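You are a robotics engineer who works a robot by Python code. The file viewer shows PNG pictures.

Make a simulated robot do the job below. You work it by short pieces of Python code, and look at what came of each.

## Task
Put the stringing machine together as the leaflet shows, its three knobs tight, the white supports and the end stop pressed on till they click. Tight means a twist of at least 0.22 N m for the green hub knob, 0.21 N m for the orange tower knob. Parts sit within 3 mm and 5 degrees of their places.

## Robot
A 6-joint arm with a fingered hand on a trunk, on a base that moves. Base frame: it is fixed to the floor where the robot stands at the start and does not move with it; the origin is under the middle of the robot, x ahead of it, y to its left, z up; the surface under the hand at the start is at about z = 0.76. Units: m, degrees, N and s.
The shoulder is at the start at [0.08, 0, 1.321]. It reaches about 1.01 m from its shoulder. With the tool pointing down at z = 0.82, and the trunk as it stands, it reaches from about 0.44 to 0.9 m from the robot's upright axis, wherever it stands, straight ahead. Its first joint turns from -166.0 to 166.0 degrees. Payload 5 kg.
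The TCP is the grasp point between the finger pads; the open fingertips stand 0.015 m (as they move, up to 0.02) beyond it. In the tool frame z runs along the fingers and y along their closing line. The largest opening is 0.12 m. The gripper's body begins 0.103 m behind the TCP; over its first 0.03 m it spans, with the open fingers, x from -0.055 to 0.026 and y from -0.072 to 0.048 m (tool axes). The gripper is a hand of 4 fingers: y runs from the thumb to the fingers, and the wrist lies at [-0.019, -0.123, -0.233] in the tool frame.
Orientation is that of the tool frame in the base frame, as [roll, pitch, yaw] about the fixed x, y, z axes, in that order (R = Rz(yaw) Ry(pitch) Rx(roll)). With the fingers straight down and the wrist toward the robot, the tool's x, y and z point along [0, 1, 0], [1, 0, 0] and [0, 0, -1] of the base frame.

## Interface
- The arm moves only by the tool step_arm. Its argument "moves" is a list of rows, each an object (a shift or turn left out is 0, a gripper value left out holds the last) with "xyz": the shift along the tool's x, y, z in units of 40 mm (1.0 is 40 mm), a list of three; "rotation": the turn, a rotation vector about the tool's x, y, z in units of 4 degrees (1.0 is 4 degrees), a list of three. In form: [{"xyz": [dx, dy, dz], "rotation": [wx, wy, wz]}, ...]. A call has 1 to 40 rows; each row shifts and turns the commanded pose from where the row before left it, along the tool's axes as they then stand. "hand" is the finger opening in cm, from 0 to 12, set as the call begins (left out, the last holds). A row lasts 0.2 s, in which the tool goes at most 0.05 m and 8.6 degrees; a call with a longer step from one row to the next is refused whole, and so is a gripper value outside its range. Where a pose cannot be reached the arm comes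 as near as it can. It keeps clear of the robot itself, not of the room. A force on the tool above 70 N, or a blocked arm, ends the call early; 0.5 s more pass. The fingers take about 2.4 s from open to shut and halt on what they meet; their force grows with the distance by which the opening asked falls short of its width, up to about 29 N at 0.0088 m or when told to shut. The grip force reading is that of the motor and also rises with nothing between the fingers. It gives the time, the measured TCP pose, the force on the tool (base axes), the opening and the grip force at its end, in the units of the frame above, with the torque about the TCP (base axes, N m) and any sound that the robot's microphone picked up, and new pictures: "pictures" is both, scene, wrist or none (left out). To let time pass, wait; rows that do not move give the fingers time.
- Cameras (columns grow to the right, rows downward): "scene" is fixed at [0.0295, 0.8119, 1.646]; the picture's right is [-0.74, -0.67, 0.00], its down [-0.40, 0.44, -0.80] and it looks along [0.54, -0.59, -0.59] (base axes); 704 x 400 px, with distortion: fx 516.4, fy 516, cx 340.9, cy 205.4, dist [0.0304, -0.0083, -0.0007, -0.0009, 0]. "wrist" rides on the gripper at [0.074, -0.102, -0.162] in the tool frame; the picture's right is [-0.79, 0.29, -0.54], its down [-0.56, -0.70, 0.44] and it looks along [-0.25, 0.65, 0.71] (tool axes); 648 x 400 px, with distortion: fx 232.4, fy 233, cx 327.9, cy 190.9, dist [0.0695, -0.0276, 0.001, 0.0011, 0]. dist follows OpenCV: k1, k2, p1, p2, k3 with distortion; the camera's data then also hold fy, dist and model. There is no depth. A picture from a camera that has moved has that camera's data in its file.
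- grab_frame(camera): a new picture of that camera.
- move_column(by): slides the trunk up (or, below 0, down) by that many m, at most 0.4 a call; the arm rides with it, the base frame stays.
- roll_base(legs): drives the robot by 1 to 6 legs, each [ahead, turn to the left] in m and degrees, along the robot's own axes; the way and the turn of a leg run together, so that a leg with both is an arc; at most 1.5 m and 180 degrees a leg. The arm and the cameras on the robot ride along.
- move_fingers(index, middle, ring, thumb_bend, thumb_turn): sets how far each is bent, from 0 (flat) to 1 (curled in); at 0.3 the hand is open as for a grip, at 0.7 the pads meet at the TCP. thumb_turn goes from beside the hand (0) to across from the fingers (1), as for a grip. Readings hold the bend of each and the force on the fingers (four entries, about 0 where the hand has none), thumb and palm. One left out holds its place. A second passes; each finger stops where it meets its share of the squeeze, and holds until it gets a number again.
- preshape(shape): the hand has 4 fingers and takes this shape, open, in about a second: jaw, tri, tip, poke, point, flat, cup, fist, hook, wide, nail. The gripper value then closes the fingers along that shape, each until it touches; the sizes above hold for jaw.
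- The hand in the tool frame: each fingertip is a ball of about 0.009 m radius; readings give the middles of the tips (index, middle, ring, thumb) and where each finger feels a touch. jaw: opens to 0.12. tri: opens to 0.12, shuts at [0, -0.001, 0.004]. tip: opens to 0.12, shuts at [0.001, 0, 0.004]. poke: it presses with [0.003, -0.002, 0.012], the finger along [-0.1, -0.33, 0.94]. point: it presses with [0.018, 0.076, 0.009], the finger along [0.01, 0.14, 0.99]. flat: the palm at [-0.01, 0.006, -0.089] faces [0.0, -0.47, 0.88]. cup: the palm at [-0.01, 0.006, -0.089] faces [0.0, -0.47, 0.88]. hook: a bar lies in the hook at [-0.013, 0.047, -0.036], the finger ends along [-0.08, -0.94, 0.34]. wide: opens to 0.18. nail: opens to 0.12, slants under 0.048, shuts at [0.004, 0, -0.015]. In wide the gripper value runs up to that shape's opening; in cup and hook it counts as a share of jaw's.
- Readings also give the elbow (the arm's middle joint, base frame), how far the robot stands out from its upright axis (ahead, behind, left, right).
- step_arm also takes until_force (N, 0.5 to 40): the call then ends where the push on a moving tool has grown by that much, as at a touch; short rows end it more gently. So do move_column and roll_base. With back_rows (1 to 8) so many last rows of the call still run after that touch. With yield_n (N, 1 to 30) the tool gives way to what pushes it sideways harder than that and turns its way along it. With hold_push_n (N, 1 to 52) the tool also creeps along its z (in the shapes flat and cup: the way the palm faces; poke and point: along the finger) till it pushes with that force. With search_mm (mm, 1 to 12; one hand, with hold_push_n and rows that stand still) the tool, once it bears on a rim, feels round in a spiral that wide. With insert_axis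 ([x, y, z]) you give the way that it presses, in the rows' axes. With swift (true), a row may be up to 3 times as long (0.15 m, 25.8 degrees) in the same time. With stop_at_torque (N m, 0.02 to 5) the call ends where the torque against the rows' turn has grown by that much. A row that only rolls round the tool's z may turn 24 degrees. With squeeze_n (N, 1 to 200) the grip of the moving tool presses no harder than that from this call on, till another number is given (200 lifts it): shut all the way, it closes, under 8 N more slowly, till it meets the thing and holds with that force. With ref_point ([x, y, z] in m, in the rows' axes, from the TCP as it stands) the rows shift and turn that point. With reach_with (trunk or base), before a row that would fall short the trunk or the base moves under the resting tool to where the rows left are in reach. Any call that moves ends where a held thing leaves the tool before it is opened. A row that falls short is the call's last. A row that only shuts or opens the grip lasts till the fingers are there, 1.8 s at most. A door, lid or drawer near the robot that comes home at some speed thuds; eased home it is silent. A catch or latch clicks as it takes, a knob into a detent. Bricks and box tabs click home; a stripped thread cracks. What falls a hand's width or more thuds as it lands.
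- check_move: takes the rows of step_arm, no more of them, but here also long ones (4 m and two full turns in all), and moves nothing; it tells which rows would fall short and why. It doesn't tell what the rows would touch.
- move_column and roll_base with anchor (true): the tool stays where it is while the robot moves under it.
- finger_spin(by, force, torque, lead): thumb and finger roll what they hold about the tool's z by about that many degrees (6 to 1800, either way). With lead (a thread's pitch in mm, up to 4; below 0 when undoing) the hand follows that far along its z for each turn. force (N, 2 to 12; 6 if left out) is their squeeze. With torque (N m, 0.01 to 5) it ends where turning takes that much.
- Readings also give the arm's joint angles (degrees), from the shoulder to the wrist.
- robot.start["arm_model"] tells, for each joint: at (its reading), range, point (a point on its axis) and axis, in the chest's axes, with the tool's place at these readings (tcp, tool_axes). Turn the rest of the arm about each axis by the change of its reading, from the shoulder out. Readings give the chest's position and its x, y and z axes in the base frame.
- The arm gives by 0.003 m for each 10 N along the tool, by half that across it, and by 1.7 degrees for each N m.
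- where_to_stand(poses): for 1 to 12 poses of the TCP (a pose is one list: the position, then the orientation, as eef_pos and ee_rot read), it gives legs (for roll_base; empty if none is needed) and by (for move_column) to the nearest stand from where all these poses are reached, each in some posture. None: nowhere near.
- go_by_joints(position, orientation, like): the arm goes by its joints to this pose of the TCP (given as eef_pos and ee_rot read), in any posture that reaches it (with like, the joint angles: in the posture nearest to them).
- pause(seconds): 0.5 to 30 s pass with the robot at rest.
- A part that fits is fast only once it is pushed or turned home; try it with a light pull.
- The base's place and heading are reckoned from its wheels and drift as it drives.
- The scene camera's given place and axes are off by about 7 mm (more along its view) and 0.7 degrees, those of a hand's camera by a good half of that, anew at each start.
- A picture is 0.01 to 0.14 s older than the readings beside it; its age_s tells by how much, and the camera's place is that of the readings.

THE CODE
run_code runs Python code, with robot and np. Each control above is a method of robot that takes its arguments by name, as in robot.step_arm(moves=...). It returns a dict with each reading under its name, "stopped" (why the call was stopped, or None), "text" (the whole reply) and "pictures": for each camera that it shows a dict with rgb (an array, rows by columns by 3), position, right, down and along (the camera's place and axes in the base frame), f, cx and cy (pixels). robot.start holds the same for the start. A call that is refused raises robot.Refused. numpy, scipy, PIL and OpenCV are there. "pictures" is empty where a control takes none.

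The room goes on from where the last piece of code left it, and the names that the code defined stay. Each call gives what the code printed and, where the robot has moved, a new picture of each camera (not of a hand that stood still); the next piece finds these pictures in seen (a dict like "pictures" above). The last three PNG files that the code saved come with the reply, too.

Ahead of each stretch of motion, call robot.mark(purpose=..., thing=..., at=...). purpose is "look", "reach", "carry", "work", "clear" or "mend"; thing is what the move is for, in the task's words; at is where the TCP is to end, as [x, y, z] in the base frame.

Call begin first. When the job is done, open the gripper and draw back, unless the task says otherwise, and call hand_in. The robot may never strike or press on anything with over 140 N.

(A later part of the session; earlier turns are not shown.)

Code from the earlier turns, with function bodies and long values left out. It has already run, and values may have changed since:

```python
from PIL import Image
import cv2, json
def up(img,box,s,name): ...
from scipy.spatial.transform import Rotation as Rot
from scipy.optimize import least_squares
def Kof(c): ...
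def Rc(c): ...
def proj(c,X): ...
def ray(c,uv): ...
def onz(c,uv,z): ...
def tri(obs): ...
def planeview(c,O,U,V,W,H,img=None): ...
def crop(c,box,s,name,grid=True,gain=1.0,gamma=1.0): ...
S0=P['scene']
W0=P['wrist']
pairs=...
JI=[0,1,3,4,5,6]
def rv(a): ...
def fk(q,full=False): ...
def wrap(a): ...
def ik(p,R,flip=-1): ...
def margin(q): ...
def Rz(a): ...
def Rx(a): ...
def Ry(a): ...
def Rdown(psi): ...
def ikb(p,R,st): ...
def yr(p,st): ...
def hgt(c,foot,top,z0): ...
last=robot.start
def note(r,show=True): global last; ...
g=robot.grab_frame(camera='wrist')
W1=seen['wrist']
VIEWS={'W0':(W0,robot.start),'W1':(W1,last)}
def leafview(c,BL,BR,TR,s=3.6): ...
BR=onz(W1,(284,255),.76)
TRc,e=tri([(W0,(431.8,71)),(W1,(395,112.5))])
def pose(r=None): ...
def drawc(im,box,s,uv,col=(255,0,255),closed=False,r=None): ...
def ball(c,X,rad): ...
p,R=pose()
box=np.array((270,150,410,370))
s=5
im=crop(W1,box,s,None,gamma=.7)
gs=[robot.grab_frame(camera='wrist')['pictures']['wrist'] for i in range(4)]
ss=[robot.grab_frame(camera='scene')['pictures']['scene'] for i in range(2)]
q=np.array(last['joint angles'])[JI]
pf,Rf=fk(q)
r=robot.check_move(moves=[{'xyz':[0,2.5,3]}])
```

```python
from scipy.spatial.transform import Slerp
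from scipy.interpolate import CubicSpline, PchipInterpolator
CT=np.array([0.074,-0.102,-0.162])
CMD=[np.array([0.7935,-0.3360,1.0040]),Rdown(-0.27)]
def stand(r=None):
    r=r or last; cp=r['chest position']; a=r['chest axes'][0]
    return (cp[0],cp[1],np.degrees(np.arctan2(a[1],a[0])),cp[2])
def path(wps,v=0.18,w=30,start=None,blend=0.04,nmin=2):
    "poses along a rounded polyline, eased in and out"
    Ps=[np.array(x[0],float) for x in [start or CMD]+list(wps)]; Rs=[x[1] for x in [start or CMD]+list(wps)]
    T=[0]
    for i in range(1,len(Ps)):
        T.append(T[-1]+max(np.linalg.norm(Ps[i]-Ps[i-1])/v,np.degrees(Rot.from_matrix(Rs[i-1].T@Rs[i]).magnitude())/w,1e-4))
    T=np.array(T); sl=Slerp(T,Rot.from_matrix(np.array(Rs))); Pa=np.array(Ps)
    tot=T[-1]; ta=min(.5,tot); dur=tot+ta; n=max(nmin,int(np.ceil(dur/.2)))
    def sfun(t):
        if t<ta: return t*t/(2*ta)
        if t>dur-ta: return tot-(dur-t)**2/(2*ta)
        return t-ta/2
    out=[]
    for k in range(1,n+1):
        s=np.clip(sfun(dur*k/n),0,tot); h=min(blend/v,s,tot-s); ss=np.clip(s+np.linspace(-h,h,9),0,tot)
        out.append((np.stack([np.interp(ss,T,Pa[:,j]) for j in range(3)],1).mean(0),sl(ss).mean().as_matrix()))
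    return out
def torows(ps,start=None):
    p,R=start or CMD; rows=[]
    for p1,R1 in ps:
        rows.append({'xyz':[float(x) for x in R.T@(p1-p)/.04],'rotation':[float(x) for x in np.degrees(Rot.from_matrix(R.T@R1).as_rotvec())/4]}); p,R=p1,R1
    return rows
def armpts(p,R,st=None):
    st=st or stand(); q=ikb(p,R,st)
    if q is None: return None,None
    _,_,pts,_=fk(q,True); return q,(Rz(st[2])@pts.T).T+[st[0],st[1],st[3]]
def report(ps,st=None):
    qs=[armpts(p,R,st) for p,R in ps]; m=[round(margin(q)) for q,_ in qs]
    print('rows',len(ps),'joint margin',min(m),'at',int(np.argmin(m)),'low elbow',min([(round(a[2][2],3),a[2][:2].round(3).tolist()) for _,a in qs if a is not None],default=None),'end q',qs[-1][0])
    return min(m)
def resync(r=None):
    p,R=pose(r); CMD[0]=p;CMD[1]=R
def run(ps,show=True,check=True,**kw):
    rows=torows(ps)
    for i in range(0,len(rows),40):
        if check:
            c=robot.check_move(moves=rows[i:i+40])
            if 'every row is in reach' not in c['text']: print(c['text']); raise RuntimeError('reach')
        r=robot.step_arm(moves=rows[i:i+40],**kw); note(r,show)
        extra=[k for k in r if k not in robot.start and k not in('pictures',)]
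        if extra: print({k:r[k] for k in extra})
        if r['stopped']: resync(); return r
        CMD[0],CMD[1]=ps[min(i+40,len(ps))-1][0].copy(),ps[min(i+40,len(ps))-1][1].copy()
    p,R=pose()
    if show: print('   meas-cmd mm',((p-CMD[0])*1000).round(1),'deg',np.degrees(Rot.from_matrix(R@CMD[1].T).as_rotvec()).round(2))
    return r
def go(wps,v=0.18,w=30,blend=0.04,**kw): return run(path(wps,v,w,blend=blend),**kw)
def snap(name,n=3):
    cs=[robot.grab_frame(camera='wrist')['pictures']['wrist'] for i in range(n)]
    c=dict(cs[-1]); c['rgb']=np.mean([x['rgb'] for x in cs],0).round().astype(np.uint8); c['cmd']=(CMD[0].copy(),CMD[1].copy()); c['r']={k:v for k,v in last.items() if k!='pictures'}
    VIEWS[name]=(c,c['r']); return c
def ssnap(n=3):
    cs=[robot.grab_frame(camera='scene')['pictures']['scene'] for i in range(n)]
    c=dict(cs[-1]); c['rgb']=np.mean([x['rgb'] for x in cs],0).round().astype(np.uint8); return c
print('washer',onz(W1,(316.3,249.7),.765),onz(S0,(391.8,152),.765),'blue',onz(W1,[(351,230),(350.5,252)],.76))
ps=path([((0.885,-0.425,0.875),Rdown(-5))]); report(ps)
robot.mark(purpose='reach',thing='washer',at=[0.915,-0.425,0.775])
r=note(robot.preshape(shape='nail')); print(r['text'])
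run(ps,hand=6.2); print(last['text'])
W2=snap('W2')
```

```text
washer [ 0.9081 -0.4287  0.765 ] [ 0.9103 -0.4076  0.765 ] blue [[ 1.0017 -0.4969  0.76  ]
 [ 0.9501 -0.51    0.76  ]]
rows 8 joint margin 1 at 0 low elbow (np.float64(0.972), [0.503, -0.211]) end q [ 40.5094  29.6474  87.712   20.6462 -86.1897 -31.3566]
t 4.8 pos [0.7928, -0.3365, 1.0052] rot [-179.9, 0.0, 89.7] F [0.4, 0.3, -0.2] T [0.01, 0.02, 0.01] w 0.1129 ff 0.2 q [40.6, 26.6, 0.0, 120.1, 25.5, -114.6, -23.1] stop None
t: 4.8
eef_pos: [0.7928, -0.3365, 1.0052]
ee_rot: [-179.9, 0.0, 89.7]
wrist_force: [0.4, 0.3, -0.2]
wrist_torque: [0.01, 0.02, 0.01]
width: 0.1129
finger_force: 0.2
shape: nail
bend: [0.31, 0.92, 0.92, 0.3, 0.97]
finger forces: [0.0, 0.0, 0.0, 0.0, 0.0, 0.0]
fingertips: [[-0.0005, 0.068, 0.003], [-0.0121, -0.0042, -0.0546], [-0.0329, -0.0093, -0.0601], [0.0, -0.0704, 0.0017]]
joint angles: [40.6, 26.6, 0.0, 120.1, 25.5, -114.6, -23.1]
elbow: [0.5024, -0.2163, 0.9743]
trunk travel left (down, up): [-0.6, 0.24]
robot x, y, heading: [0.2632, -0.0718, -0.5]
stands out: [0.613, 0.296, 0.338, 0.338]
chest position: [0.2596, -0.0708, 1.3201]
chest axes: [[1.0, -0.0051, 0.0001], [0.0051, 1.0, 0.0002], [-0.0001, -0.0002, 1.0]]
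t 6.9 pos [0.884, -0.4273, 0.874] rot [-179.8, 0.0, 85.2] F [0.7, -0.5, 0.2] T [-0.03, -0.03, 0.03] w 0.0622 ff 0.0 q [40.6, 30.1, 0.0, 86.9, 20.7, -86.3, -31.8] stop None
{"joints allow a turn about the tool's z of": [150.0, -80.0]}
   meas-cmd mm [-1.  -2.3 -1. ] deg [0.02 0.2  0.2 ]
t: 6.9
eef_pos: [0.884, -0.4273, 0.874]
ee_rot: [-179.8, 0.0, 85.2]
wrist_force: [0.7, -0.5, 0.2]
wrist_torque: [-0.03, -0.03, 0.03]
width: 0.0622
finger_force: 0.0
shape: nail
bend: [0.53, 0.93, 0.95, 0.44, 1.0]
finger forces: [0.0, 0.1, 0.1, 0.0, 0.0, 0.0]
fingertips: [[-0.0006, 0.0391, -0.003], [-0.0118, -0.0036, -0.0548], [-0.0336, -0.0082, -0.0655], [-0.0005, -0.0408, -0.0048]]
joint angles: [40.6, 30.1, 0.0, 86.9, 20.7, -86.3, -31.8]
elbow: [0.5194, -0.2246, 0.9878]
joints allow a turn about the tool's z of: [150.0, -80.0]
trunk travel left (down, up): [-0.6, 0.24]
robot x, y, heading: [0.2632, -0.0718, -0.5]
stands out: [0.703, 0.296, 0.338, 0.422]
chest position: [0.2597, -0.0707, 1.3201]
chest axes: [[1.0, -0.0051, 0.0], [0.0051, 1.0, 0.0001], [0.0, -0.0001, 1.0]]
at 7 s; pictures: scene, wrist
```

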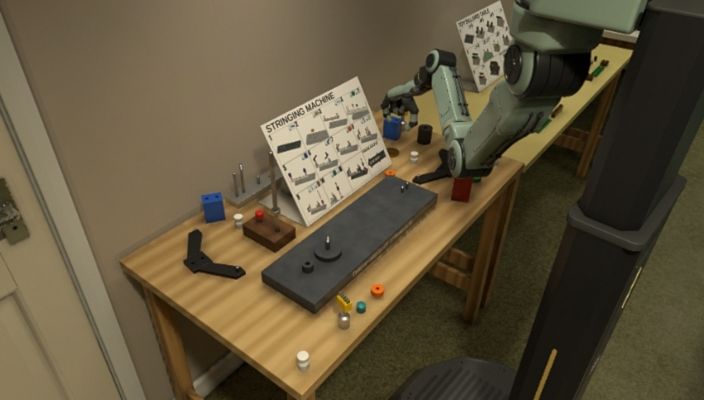

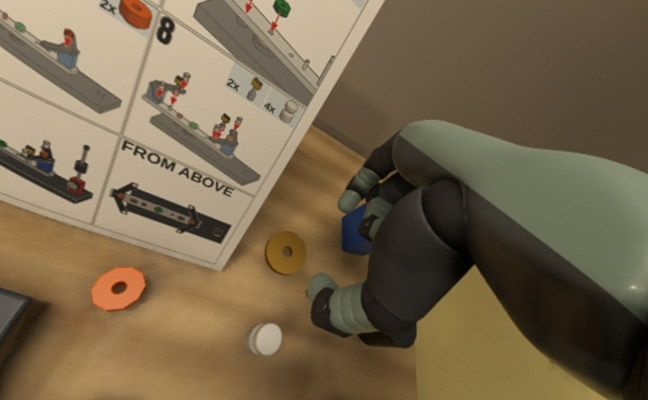

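```python
BLf=BR+[-0.028,0.412,0]
im=leafview(W2,BLf,BR,TRc,6); H,Wd=im.shape[:2]
Image.fromarray(im[int(H*.3):,int(Wd*.45):]).save('a.png')
crop(W2,(180,190,380,380),6,'b.png',gamma=.8)
crop(W2,(0,230,170,400),6,'c.png',gamma=.8)
p,R=pose(); print(R.T@(W2['position']-p), W2['cmd'][1].T@(W2['position']-W2['cmd'][0]))
```

```text
[ 0.074  -0.1013 -0.1626] [ 0.0713 -0.1018 -0.162 ]
at 7 s; pictures: a.png, b.png, c.png
```

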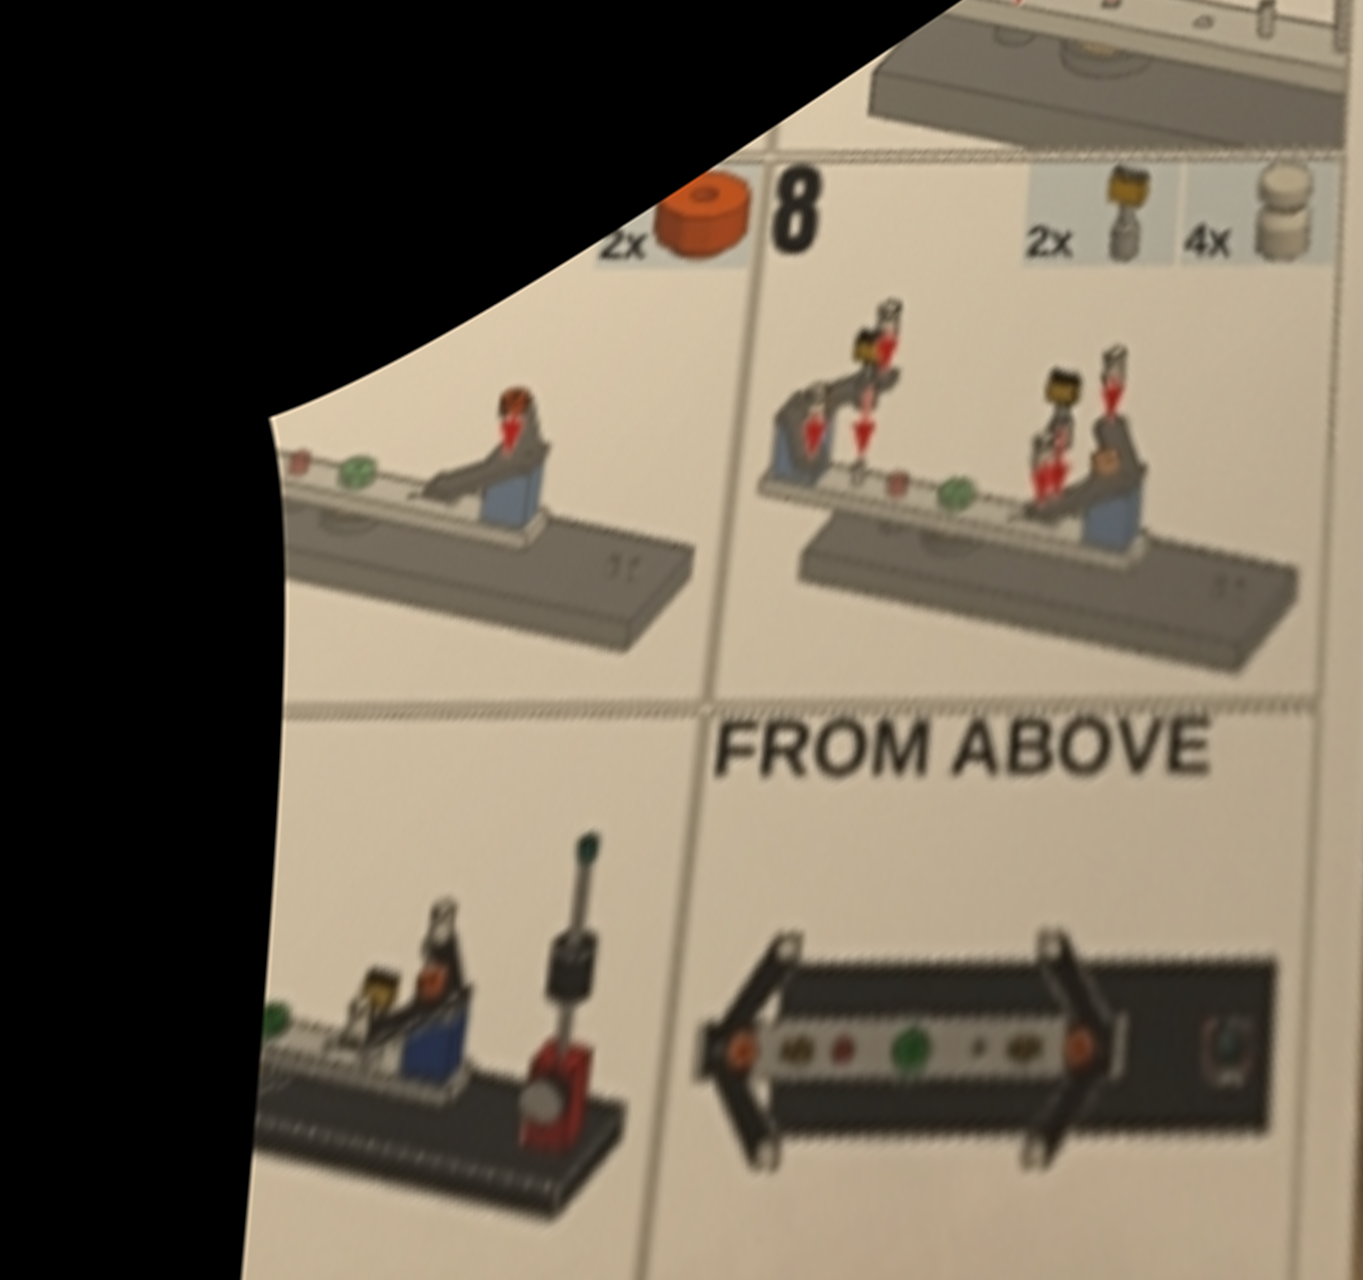

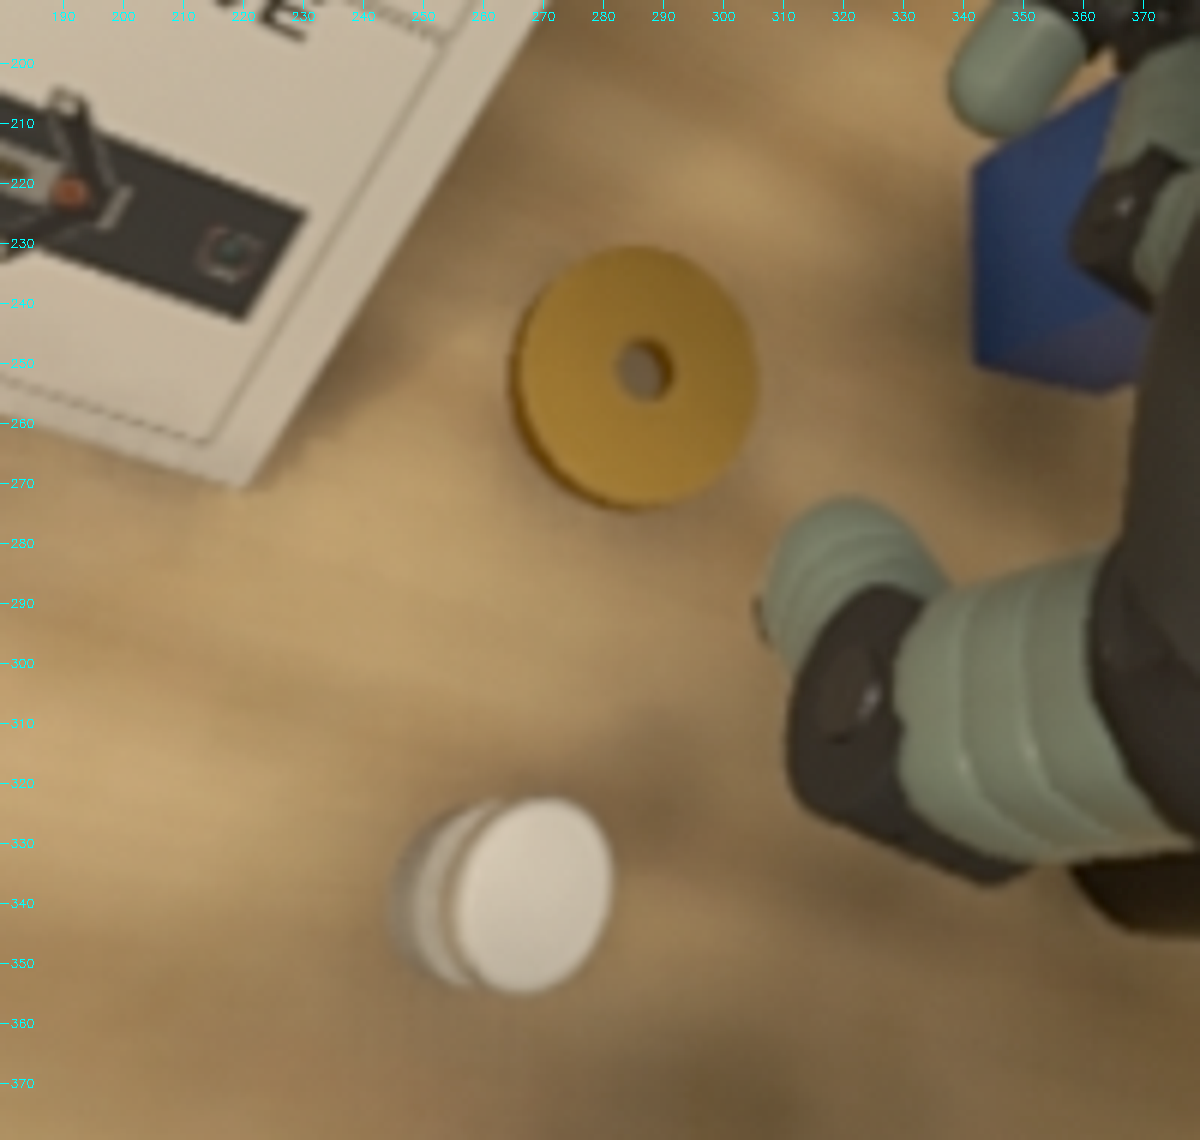

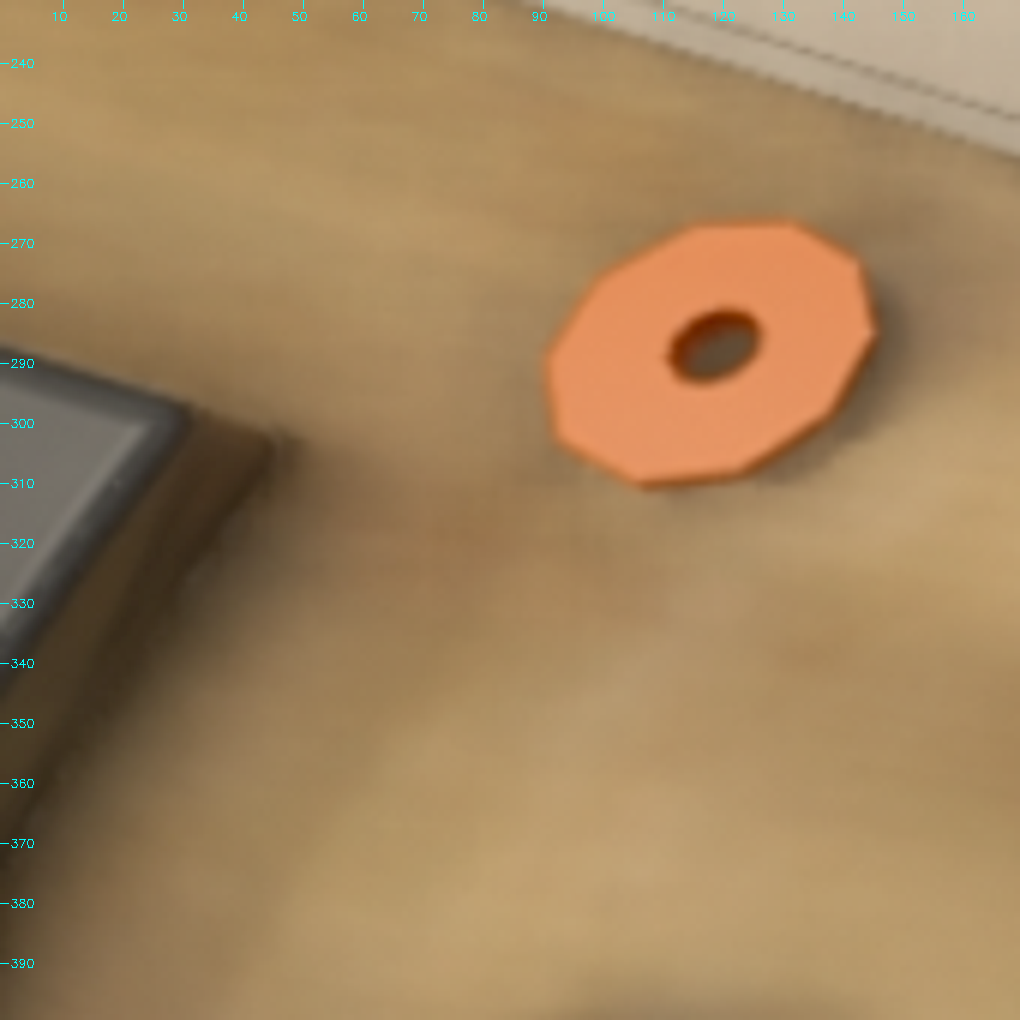

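```python
VIEWS['S0']=(S0,None)
handmask=np.zeros((400,648),np.uint8); cv2.fillPoly(handmask,[np.array([(325,185),(350,140),(395,112),(450,112),(648,170),(648,400),(280,400),(280,320),(300,270)])],255)
def leafrect(c,s=2.0,pad=0):
    U=BR-BLf;V=BR-TRc;W=int(np.linalg.norm(U)*1000*s);H=int(np.linalg.norm(V)*1000*s)
    m=(255-handmask) if c['rgb'].shape[1]==648 else np.full(c['rgb'].shape[:2],255,np.uint8)
    m=m.copy(); m[:3]=0;m[-3:]=0;m[:,:3]=0;m[:,-3:]=0
    g=cv2.cvtColor(planeview(c,BLf-V,U/W,V/H,W,H),cv2.COLOR_RGB2GRAY).astype(np.float32)
    return g,planeview(c,BLf-V,U/W,V/H,W,H,m)>250,(BLf-V,U/W,V/H)
def bp(g,s): 
    return cv2.GaussianBlur(g,(0,0),s)/(cv2.GaussianBlur(g,(0,0),14)+1)
def leafmatch(ref,c,pts,sref,sc,R=40,h=22):
    ga,ma,(O,U,V)=leafrect(ref);gb,mb,_=leafrect(c); A=bp(ga,sref);B=bp(gb,sc); out={}
    H,W=A.shape; res=[]
    for i,(x,y) in enumerate(pts):
        if not ma[y-h:y+h+1,x-h:x+h+1].all(): continue
        x0,y0,x1,y1=max(0,x-h-R),max(0,y-h-R),min(W,x+h+R+1),min(H,y+h+R+1)
        m=cv2.matchTemplate(B[y0:y1,x0:x1],A[y-h:y+h+1,x-h:x+h+1],cv2.TM_CCOEFF_NORMED); m=np.nan_to_num(m)
        j,k=np.unravel_index(m.argmax(),m.shape)
        if m[j,k]<.85 or j in(0,m.shape[0]-1) or k in(0,m.shape[1]-1): continue
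        dx=(m[j,k-1]-m[j,k+1])/(2*(m[j,k-1]-2*m[j,k]+m[j,k+1]));dy=(m[j-1,k]-m[j+1,k])/(2*(m[j-1,k]-2*m[j,k]+m[j+1,k]))
        X,Y=x0+k+h+dx,y0+j+h+dy
        if not mb[max(0,int(Y)-h):int(Y)+h+1,max(0,int(X)-h):int(X)+h+1].all(): continue
        res.append((i,x,y,X,Y))
    res=np.array(res)
    if len(res)<6: return {}
    Hm,inl=cv2.findHomography(res[:,1:3],res[:,3:5],cv2.RANSAC,2.5)
    for (i,x,y,X,Y),ok in zip(res,inl.ravel()):
        if ok: out['L%d'%i]=proj(c,O+X*U+Y*V)[0]
    return out
ga,ma,(O,U,V)=leafrect(W1)
me=cv2.erode(ma.astype(np.uint8),np.ones((49,49),np.uint8),borderValue=0)
LP=cv2.goodFeaturesToTrack(bp(ga,2.5),70,.03,26,mask=me,blockSize=11).reshape(-1,2).astype(int)
OBS={'W1':{'L%d'%i:proj(W1,O+x*U+y*V)[0] for i,(x,y) in enumerate(LP)}}
OBS['W2']=leafmatch(W1,W2,LP,1.5,2.8); OBS['W0']=leafmatch(W1,W0,LP,3.5,1); OBS['S0']=leafmatch(W1,S0,LP,4.5,1)
print({k:len(v) for k,v in OBS.items()})
for k,(a,b) in pairs.items():
    if k in('hubtip',): continue
    OBS['S0'][k]=a; OBS['W0'][k]=b
OBS['W1'].update({'pinA':(111.8,306.6),'pinB':(139.3,315.7),'or1':(240.2,258.6),'armpin':(235.4,325.4),'leafTR':(394.5,112.6),'washer':(316.6,249.5),'leafBR':(281.3,256.8),'baseBR':(213.3,259.6),'wB':(309.6,293.7),'armh1':(290.3,372.2)})
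OBS['W2'].update({'or1':(118.6,287.2),'washer':(287,251.2),'leafBR':(219.8,271),'baseBR':(32,298.5),'wB':(268.6,338.6)})
OBS['S0'].update({'washer':(391.8,151.8),'leafBR':(391.2,163.8),'baseBR':(390.3,174.6),'wB':(414,153),'armh1':(442,167.2)})
OBS['W0'].update({'baseBR':(316,166)})
EPOCH={'W0':0,'W1':1,'W2':1}; CUR=1
CAL={'he':np.zeros(6),'sc':np.zeros(6),'ep':{},'vw':{}}; LM={}; ZPRI={'leafBR':('t',0.002,.002),'leafBL':('t',0.002,.002),'washer':('t',.005,.002)}
TZ=0.76
def adj(c,he=None,ep=None,vw=None):
    "corrected camera"
    d=dict(c); R=Rc(c); p=np.array(c['position'],float)
    if he is not None: p=p+R.T@he[:3]; R=rv(he[3:]).T@R
    if vw is not None: p=p+vw[:3]; R=R@rv(vw[3:]).T
    if ep is not None:
        Q=Rz(np.degrees(ep[2])); c0=np.array([.75,-.05,0]); p=Q@(p-c0)+c0+[ep[0],ep[1],0]; R=R@Q.T
    d['position']=p; d['right'],d['down'],d['along']=R; return d
def cam(n):
    if isinstance(n,dict):
        return adj(n,CAL['he']) if n['rgb'].shape[1]==648 else adj(n,CAL['sc'],CAL['ep'].get(0))
    c=VIEWS[n][0]
    if n[0]=='S': return adj(c,CAL['sc'],CAL['ep'].get(0))
    return adj(c,CAL['he'],CAL['ep'].get(EPOCH[n]),CAL['vw'].get(n))
TIPOBS=[]   # (view, point in the tool frame, pixel, sigma)
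def BA(verbose=True):
    global TZ
    names=[k for k in sorted({k for o in OBS.values() for k in o}) if sum(k in o for o in OBS.values())>=2]
    ws=[v for v in OBS if v[0]=='W']; eps=sorted({EPOCH[v] for v in ws}-{CUR})
    for k in names:
        if k not in LM: LM[k]=tri([(cam(v),o[k]) for v,o in OBS.items() if k in o])[0]
    idx={k:i for i,k in enumerate(names)}; Ls=[idx[k] for k in names if k[0]=='L' and k[1].isdigit()]
    x0=np.r_[CAL['he'],CAL['sc'],TZ,np.concatenate([CAL['ep'].get(e,np.zeros(3)) for e in eps]),np.concatenate([CAL['vw'].get(v,np.zeros(6)) for v in ws]),np.concatenate([LM[k] for k in names])]
    OB={v:([idx[k] for k in o if k in idx],np.array([o[k] for k in o if k in idx],float),np.array([.35 if k[0]=='L' and k[1].isdigit() else .5 for k in o if k in idx])) for v,o in OBS.items()}
    def unpack(x):
        CAL['he']=x[:6];CAL['sc']=x[6:12];i=13;CAL['ep']={}
        for e in eps: CAL['ep'][e]=x[i:i+3];i+=3
        for v in ws: CAL['vw'][v]=x[i:i+6];i+=6
        return x[i:].reshape(-1,3)
    def f(x):
        X=unpack(x); r=[]
        for v,(ii,uv,sg) in OB.items():
            if len(ii): r.append(((proj(cam(v),X[ii])-uv)/sg[:,None]).ravel())
        r.append(x[:6]/np.r_[[.003]*3,[np.radians(.3)]*3]); r.append(x[6:12]/np.r_[.005,.005,.009,[np.radians(.5)]*3]); r.append([(x[12]-.76)/.006])
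        for e in eps: r.append(CAL['ep'][e]/[.02,.02,.02])
        for v in ws: r.append(CAL['vw'][v]/np.r_[[.0005]*3,[np.radians(.07)]*3])
        Y=X[Ls]-X[Ls].mean(0); a=np.linalg.lstsq(Y[:,1:],Y[:,0],rcond=None)[0]; r.append((Y[:,0]-Y[:,1:]@a)/.0003)
        for k,(t,z,s) in ZPRI.items():
            if k in idx: r.append([(X[idx[k],2]-z-(x[12] if t=='t' else 0))/s])
        for v,pt,uv,s in TIPOBS:
            c=VIEWS[v][0]; Rt=Rc(c).T@RCT; pt0=c['position']-Rt@CT
            r.append((proj(adj(c,CAL['he']),pt0+Rt@np.array(pt))[0]-uv)/s)
        return np.concatenate(r)
    s=least_squares(f,x0,loss='soft_l1',f_scale=2.,x_scale=.002,max_nfev=40); X=unpack(s.x); TZ=s.x[12]
    for k in names: LM[k]=X[idx[k]]
    C=np.linalg.inv(s.jac.T@s.jac); sd=np.sqrt(np.diag(C))
    if verbose:
        print('he mm',(CAL['he'][:3]*1e3).round(1),'deg',np.degrees(CAL['he'][3:]).round(2),'sd',(sd[:3]*1e3).round(1),np.degrees(sd[3:6]).round(2))
        print('sc mm',(CAL['sc'][:3]*1e3).round(1),'deg',np.degrees(CAL['sc'][3:]).round(2),'TZ',round(TZ,4),round(sd[12],4),{e:(CAL['ep'][e]*[1e3,1e3,57.3]).round(2) for e in eps})
        for v,(ii,uv,sg) in OB.items():
            if not len(ii): continue
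            e=np.linalg.norm(proj(cam(v),X[ii])-uv,axis=1); print(v,len(ii),'rms',np.sqrt((e**2).mean()).round(2),[(names[ii[j]],round(e[j],1)) for j in np.where(e>1.2)[0]],(CAL['vw'][v][:3]*1e3).round(1) if v in ws else '')
        n0=len(s.x)-3*len(names)
        for k in names:
            if idx[k] not in Ls: print(' ',k,LM[k],(sd[n0+3*idx[k]:n0+3*idx[k]+3]*1e3).round(1))
RCT=Rot.from_matrix(np.array([Rc(VIEWS[n][0])@pose(VIEWS[n][1])[1] for n in('W0','W1','W2')])).mean().as_matrix()
TIPOBS+=[('W1',(-0.0133,0.0697,0.0052),(358.3,193.6),1.5),('W1',(-0.0361,0.0686,-0.0003),(377,202.5),1.5),('W1',(0.0076,0.0678,0.0048),(342.7,181.7),1.5)]
BA()
```

```text
{'W1': 70, 'W2': 21, 'W0': 62, 'S0': 15}
he mm [-4.  -1.4  1. ] deg [-0.59 -0.13  0.02] sd [1.2 1.1 2.7] [0.17 0.16 0.22]
sc mm [ 0.2 -0.2 -5.5] deg [ 0.13  0.45 -0.34] TZ 0.7645 0.0029 {0: array([-5.08, -3.07, -0.25])}
W1 80 rms 0.11 [] [-0.2 -0.4  0.3]
W2 26 rms 0.11 [] [ 0.2  0.4 -0.1]
W0 75 rms 0.12 [] [ 0.  -0.  -0.2]
S0 32 rms 0.29 [] 
  armh1 [ 0.7142 -0.4475  0.776 ] [2.1 2.5 3.8]
  armpin [ 0.7353 -0.3434  0.7861] [2.1 1.8 2.9]
  baseBR [ 0.7915 -0.2706  0.799 ] [2.1 1.6 2.5]
  basecorner [ 0.6283 -0.2823  0.797 ] [2.6 2.4 3.5]
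  hubfoot [0.6835 0.1198 0.8156] [2.9 2.6 2.8]
  leafBL [0.8266 0.0505 0.7666] [3.1 2.3 2.9]
  leafBR [ 0.8536 -0.3659  0.767 ] [2.2 1.7 3. ]
  leafTR [ 0.9999 -0.3548  1.0277] [3.6 1.9 2.3]
  or1 [ 0.8137 -0.3038  0.7822] [2.1 1.6 2.7]
  pinA [ 0.7045 -0.2142  0.8222] [2.2 1.8 2.6]
  pinB [ 0.706  -0.2403  0.8223] [2.1 1.7 2.6]
  redhole [ 0.5931 -0.3573  0.8532] [2.8 3.  4.1]
  rodfoot [0.845  0.1406 0.799 ] [3.3 2.5 3.1]
  socket [0.6784 0.194  0.8211] [3.1 2.8 2.9]
  wB [ 0.8112 -0.427   0.7992] [2.1 2.  3.2]
  w_r [ 0.6139 -0.6063  0.7922] [ 4.9 10.1  8.7]
  washer [ 0.9005 -0.4247  0.7693] [2.4 2.  3.2]
at 7 s; pictures: none, as the robot has not moved
```

```python
def circ(X,rad,n=48):
    t=np.linspace(0,2*np.pi,n+1); return np.array(X)+rad*np.c_[np.cos(t),np.sin(t),0*t]
def fitcirc(c,uv,z):
    X=onz(c,np.array(uv,float),z)[:,:2]; A=np.c_[2*X,np.ones(len(X))]; s=np.linalg.lstsq(A,(X**2).sum(1),rcond=None)[0]
    rad=np.sqrt(s[2]+s[:2]@s[:2]); return np.r_[s[:2],z],rad,np.std(np.linalg.norm(X-s[:2],axis=1))
def overlay(c,box,s,curves,name,**kw):
    box=np.array([int(round(b)) for b in box]); im=crop(c,box,s,None,**kw)
    for i,X in enumerate(curves): drawc(im,box,s,proj(c,X),[(255,0,255),(0,255,255),(0,255,0),(255,255,0)][i%4])
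    if name: Image.fromarray(im).save(name)
    return im
c=cam('W2')
print(fitcirc(c,[(285,230.3),(305.8,252),(286,273.3),(266,250),(300,236.8),(271.5,236),(300.5,268)],.7693))
print(fitcirc(c,[(287,245.8),(292,251.5),(287.3,256.6),(282,251)],.7693))
X=LM['washer']
overlay(c,(255,220,320,285),14,[circ(X,.025),circ(X-[0,0,.005],.025),circ(X,.0062),circ(X-[0,0,.005],.0062)],'a.png')
print('white',fitcirc(c,[(270,322.5),(281.5,336),(267,355),(255.5,342)],.7992))
print('knob',fitcirc(c,[(114.5,267),(131,266),(142,272.5),(145,285),(138,298.5),(122,308),(105,309.5),(92,302),(90,289),(98.5,276)],.7822))
print('blue',onz(c,[(341.6,217.5),(341.8,249.5)],TZ),onz(c,[(362,255)],TZ+.066))
```

```text
(array([ 0.9011, -0.4245,  0.7693]), np.float64(0.026121159223547446), np.float64(0.00024955605722089014))
(array([ 0.9009, -0.4246,  0.7693]), np.float64(0.006533605570059843), np.float64(2.7446051459340598e-05))
white (array([ 0.8114, -0.4272,  0.7992]), np.float64(0.011718333059638984), np.float64(2.1572706313068433e-05))
knob (array([ 0.8138, -0.3038,  0.7822]), np.float64(0.01586635894410027), np.float64(0.00016765666381655538))
blue [[ 0.9896 -0.491   0.7645]
 [ 0.9404 -0.503   0.7645]] [ 0.9099 -0.491   0.8305]
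at 7 s; pictures: a.png
```

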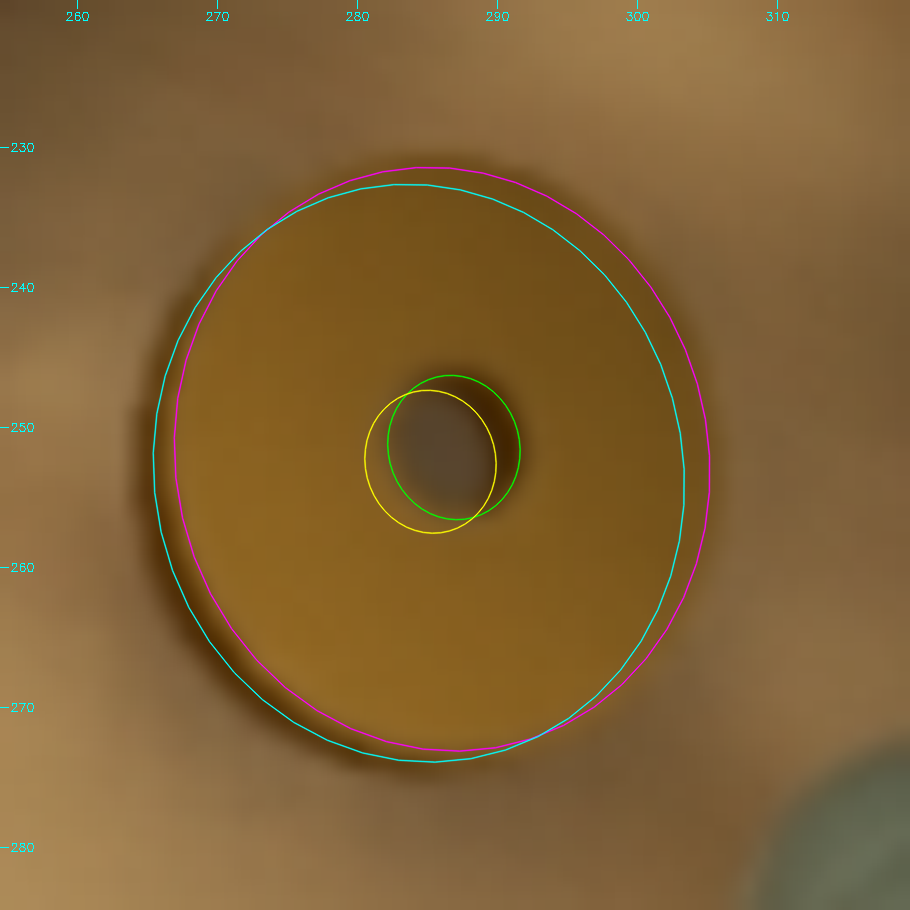

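```python
def campose(c):
    R=Rc(c).T@RCT; return c['position']-R@CT,R
def est(c=None):
    c=c or robot.grab_frame(camera='wrist')['pictures']['wrist']
    p1,R1=campose(c);p2,R2=pose()
    return .6*p1+.4*p2, Rot.from_matrix(np.array([R1,R2])).mean([.6,.4]).as_matrix()
def sync(k=.7):
    p,R=est(); d=p-CMD[0]; CMD[0]=CMD[0]+k*d; CMD[1]=rv(k*Rot.from_matrix(R@CMD[1].T).as_rotvec())@CMD[1]; return (d*1e3).round(1)
print(sync(.9))
robot.mark(purpose='reach',thing='washer',at=[0.902,-0.4247,0.771])
go([((0.902,-0.4247,0.82),Rdown(-5)),((0.902,-0.4247,0.783),Rdown(-5))],v=.1,blend=.02)
W3=snap('W3'); EPOCH['W3']=1; print(sync())
c=cam('W3'); X=LM['washer']; p,R=est(); print(p,last['fingertips'])
im=overlay(c,(260,170,400,320),7,[circ(X,.026),circ(X,.0065)]+[circ(p+R@last['fingertips'][i]*[1,1,1],.009) for i in(0,3)],'a.png',gamma=.8)
```

```text
[-0.7 -2.2 -0.7]
t 8.9 pos [0.9017, -0.4247, 0.7832] rot [179.6, 0.0, 84.7] F [0.0, -0.1, -0.2] T [0.0, 0.0, -0.02] w 0.0622 ff 0.1 q [39.4, 28.1, 0.0, 74.5, 21.1, -71.6, -35.5] stop None
{"joints allow a turn about the tool's z of": [130.0, -50.0]}
   meas-cmd mm [-0.3  0.   0.2] deg [-0.04 -0.4  -0.3 ]
[0.4 0.8 0.9]
[ 0.9024 -0.4239  0.7839] [[-0.0006, 0.0403, -0.0033], [-0.0118, -0.0036, -0.0548], [-0.033, -0.0078, -0.0657], [-0.0005, -0.0408, -0.0048]]
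at 9 s; pictures: scene, wrist, a.png
```

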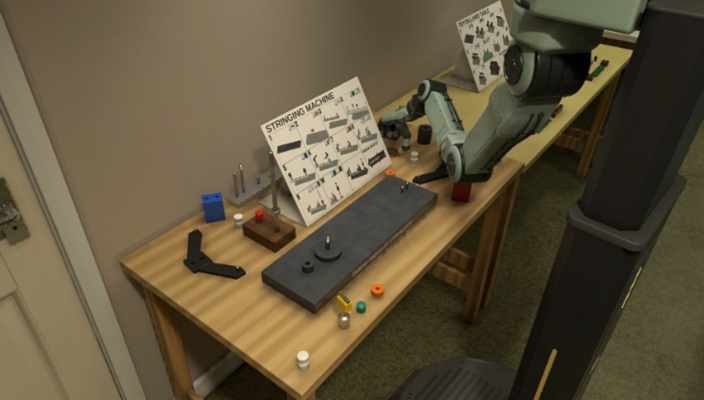

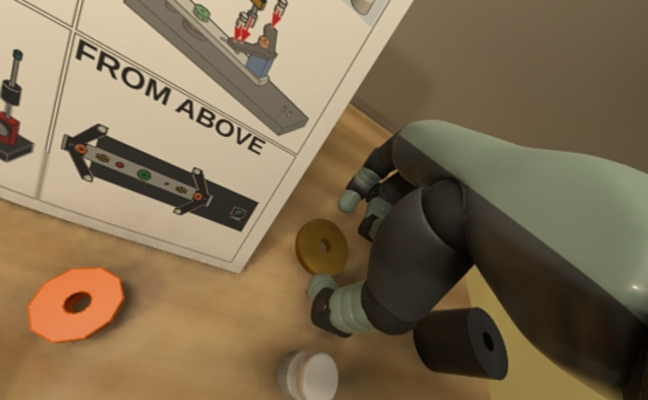

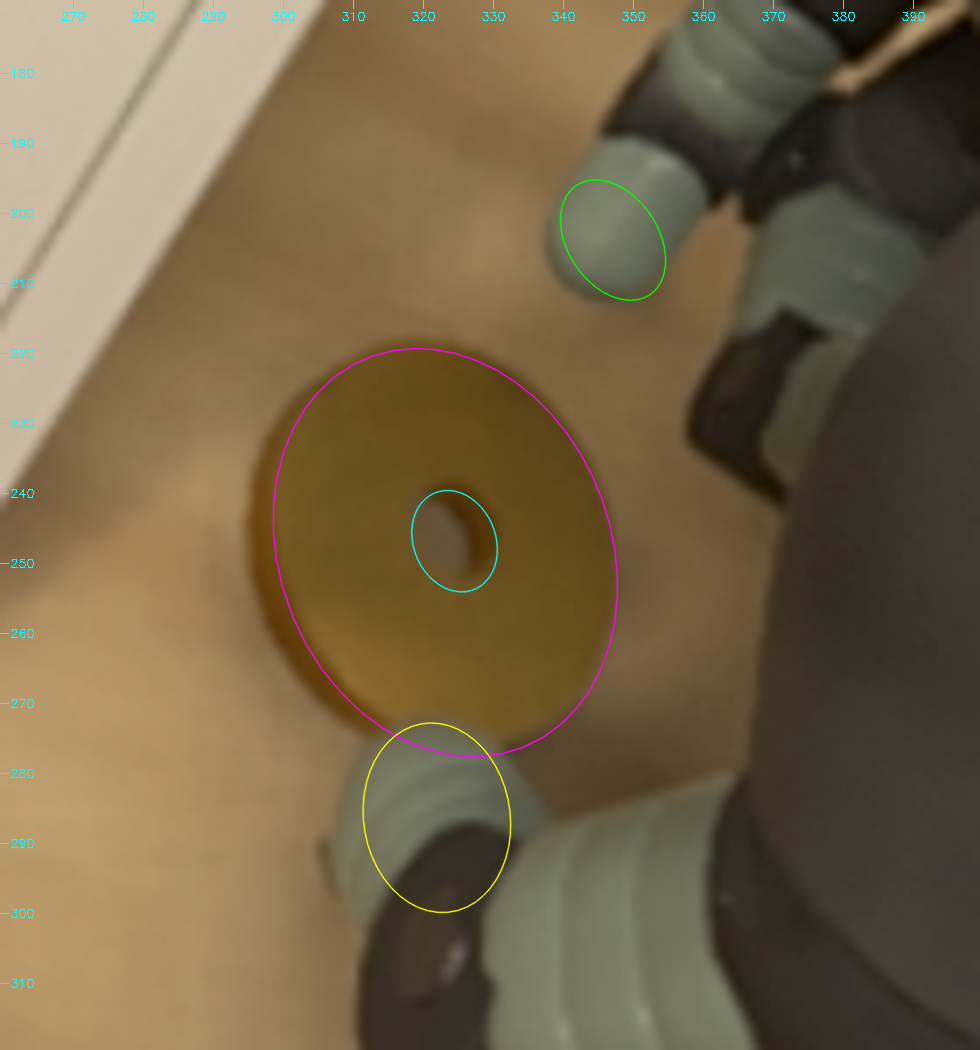

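```python
def lin(p1,n,R=None):
    p0=CMD[0].copy(); R=CMD[1] if R is None else R; sl=Slerp([0,1],Rot.from_matrix(np.array([CMD[1],R])))
    return [(p0+(np.array(p1)-p0)*k/n,sl(k/n).as_matrix()) for k in range(1,n+1)]
def still(n): return [(CMD[0].copy(),CMD[1].copy())]*n
r=run(lin((0.9015,-0.4245,0.764),7,Rdown(-5)),until_force=3); print(r['text'])
```

```text
t 11.1 pos [0.9027, -0.4244, 0.7669] rot [-179.7, 0.2, 85.1] F [-0.8, 0.6, 0.2] T [0.01, -0.03, 0.0] w 0.0616 ff 0.0 q [39.3, 28.6, 0.0, 71.2, 21.2, -69.7, -36.9] stop stopped in row 7: the force on the tool changed by as much as was asked; the commanded pose now lies on the row's line, as far along as the tool got
{"joints allow a turn about the tool's z of": [120.0, -50.0], 'stopped in row 7': "the force on the tool changed by as much as was asked; the commanded pose now lies on the row's line, as far along as the tool got"}
t: 11.1
eef_pos: [0.9027, -0.4244, 0.7669]
ee_rot: [-179.7, 0.2, 85.1]
wrist_force: [-0.8, 0.6, 0.2]
wrist_torque: [0.01, -0.03, 0.0]
width: 0.0616
finger_force: 0.0
shape: nail
bend: [0.53, 0.93, 0.95, 0.43, 1.0]
finger forces: [0.1, 0.0, 0.0, 0.1, 0.0, 0.0]
fingertips: [[-0.0008, 0.0392, -0.0038], [-0.0118, -0.0036, -0.0548], [-0.033, -0.0078, -0.0657], [0.0, -0.0407, -0.0054]]
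joint angles: [39.3, 28.6, 0.0, 71.2, 21.2, -69.7, -36.9]
elbow: [0.5171, -0.2167, 0.9828]
joints allow a turn about the tool's z of: [120.0, -50.0]
trunk travel left (down, up): [-0.6, 0.24]
robot x, y, heading: [0.2632, -0.0718, -0.5]
stands out: [0.721, 0.296, 0.338, 0.42]
chest position: [0.2595, -0.0706, 1.3201]
chest axes: [[1.0, -0.0051, 0.0001], [0.0051, 1.0, 0.0], [-0.0001, 0.0, 1.0]]
stopped in row 7: the force on the tool changed by as much as was asked; the commanded pose now lies on the row's line, as far along as the tool got
at 11 s; pictures: scene, wrist
```

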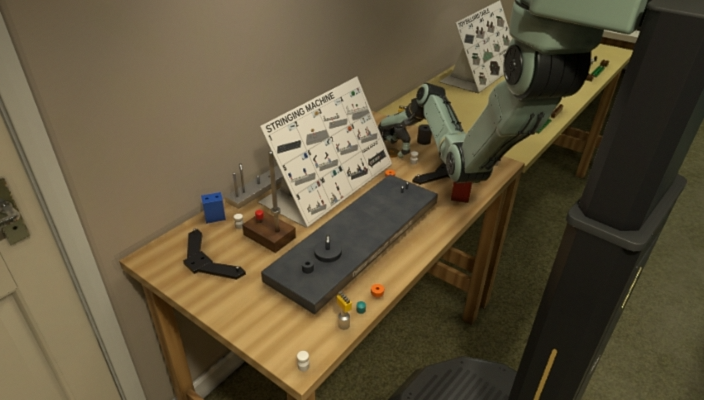

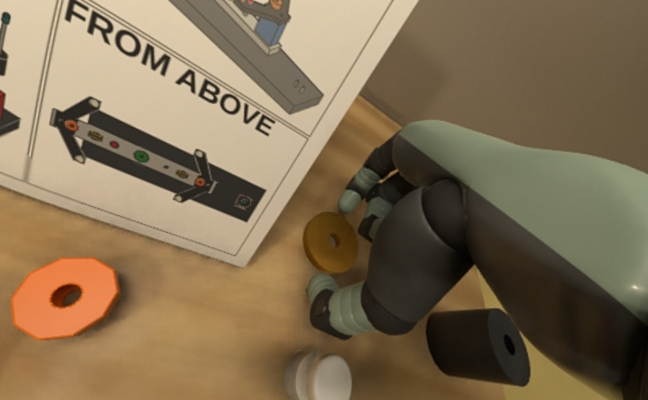

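```python
W4=snap('W4'); EPOCH['W4']=1
CMD[0],CMD[1]=est(W4); print(CMD[0])
r=run(still(3),hand=0,squeeze_n=6,hold_push_n=3); print(r['text'])
resync()
```

```text
[ 0.9022 -0.4245  0.767 ]
t 14.4 pos [0.9018, -0.4247, 0.764] rot [-179.7, 0.2, 85.1] F [0.3, 1.1, 0.2] T [0.0, 0.0, -0.01] w 0.0 ff 6.5 q [39.3, 28.4, 0.0, 70.8, 21.3, -69.2, -37.1] stop None
{'mean force': [-0.08, 0.2, 0.12], "joints allow a turn about the tool's z of": [120.0, -50.0]}
   meas-cmd mm [-0.4 -0.2 -3. ] deg [-0.04  0.04 -0.04]
t: 14.4
eef_pos: [0.9018, -0.4247, 0.764]
ee_rot: [-179.7, 0.2, 85.1]
wrist_force: [0.3, 1.1, 0.2]
mean force: [-0.08, 0.2, 0.12]
wrist_torque: [0.0, 0.0, -0.01]
width: 0.0
finger_force: 6.5
shape: nail
bend: [0.76, 0.96, 0.98, 0.53, 1.0]
finger forces: [0.0, 0.0, 0.0, 0.0, 0.0, 0.0]
fingertips: [[0.007, 0.005, -0.0149], [-0.0125, -0.0043, -0.0606], [-0.0335, -0.008, -0.0707], [0.0018, -0.009, -0.0169]]
joint angles: [39.3, 28.4, 0.0, 70.8, 21.3, -69.2, -37.1]
elbow: [0.5131, -0.2175, 0.9823]
joints allow a turn about the tool's z of: [120.0, -50.0]
trunk travel left (down, up): [-0.6, 0.24]
robot x, y, heading: [0.2632, -0.0718, -0.5]
stands out: [0.704, 0.296, 0.338, 0.42]
chest position: [0.2597, -0.0708, 1.3201]
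chest axes: [[1.0, -0.0051, -0.0001], [0.0051, 1.0, 0.0001], [0.0001, -0.0001, 1.0]]
at 14 s; pictures: scene, wrist
```

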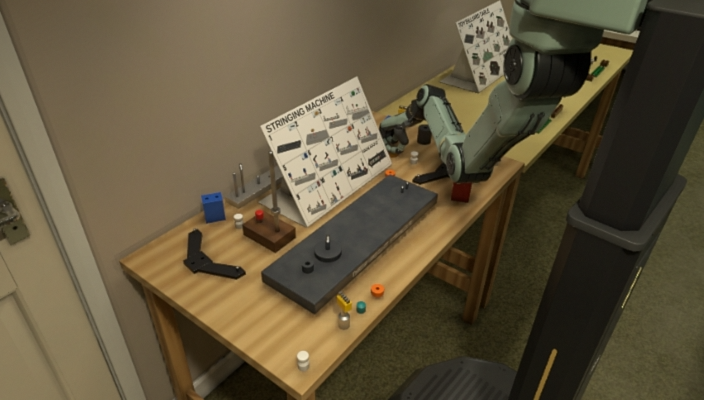

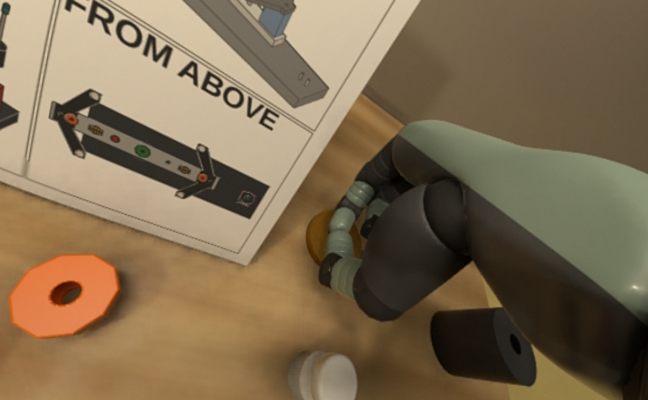

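```python
W5=snap('W5'); EPOCH['W5']=1
for n in('W3','W4','W5'):
    OBS[n]=leafmatch(W2,VIEWS[n][0],LP,1.5,2.0); 
print({k:len(v) for k,v in OBS.items()})
X=LM['washer']
ims=[overlay(cam(n),(290,190,380,300),6,[circ(X,.026),circ(X,.0065)],None,gamma=.7) for n in('W4','W5')]
Image.fromarray(np.hstack(ims)).save('a.png')
def sheet(items,name,half=14,s=9,cols=5,gamma=.8):
    "items: (view, label, pixel) -> tiles with a cross at the pixel"
    T=[]
    for v,lab,uv in items:
        c=VIEWS[v][0] if isinstance(v,str) else v; u0,v0=int(round(uv[0])),int(round(uv[1])); box=np.array((u0-half,v0-half,u0+half+1,v0+half+1))
        im=crop(c,box,s,None,grid=False,gamma=gamma); q=(np.array(uv)-box[:2]+.5)*s
        cv2.drawMarker(im,(int(q[0]),int(q[1])),(255,0,255),0,9,1)
        for k in range(-half,half+1):
            if (u0+k)%5==0: X_=int((k+half+.5)*s); cv2.line(im,(X_,im.shape[0]-6),(X_,im.shape[0]),(0,255,255)); cv2.putText(im,str(u0+k),(X_-10,im.shape[0]-8),0,.33,(0,255,255))
            if (v0+k)%5==0: Y_=int((k+half+.5)*s); cv2.line(im,(0,Y_),(6,Y_),(0,255,255)); cv2.putText(im,str(v0+k),(7,Y_+3),0,.33,(0,255,255))
        cv2.putText(im,'%s %s %.1f,%.1f'%(v if isinstance(v,str) else '',lab,uv[0],uv[1]),(30,12),0,.42,(0,255,0)); im[:,-1]=255;im[-1]=255;T.append(im)
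    while len(T)%cols: T.append(np.zeros_like(T[0]))
    Image.fromarray(np.vstack([np.hstack(T[i:i+cols]) for i in range(0,len(T),cols)])).save(name)
sheet([(v,k,proj(cam(v),LM[k])[0]) for v in('W3','W4') for k in('washer','or1','leafBR','wB')],'b.png',half=20,s=7,cols=4)
```

```text
{'W1': 80, 'W2': 26, 'W0': 75, 'S0': 32, 'W3': 10, 'W4': 9, 'W5': 9}
at 14 s; pictures: a.png, b.png
```

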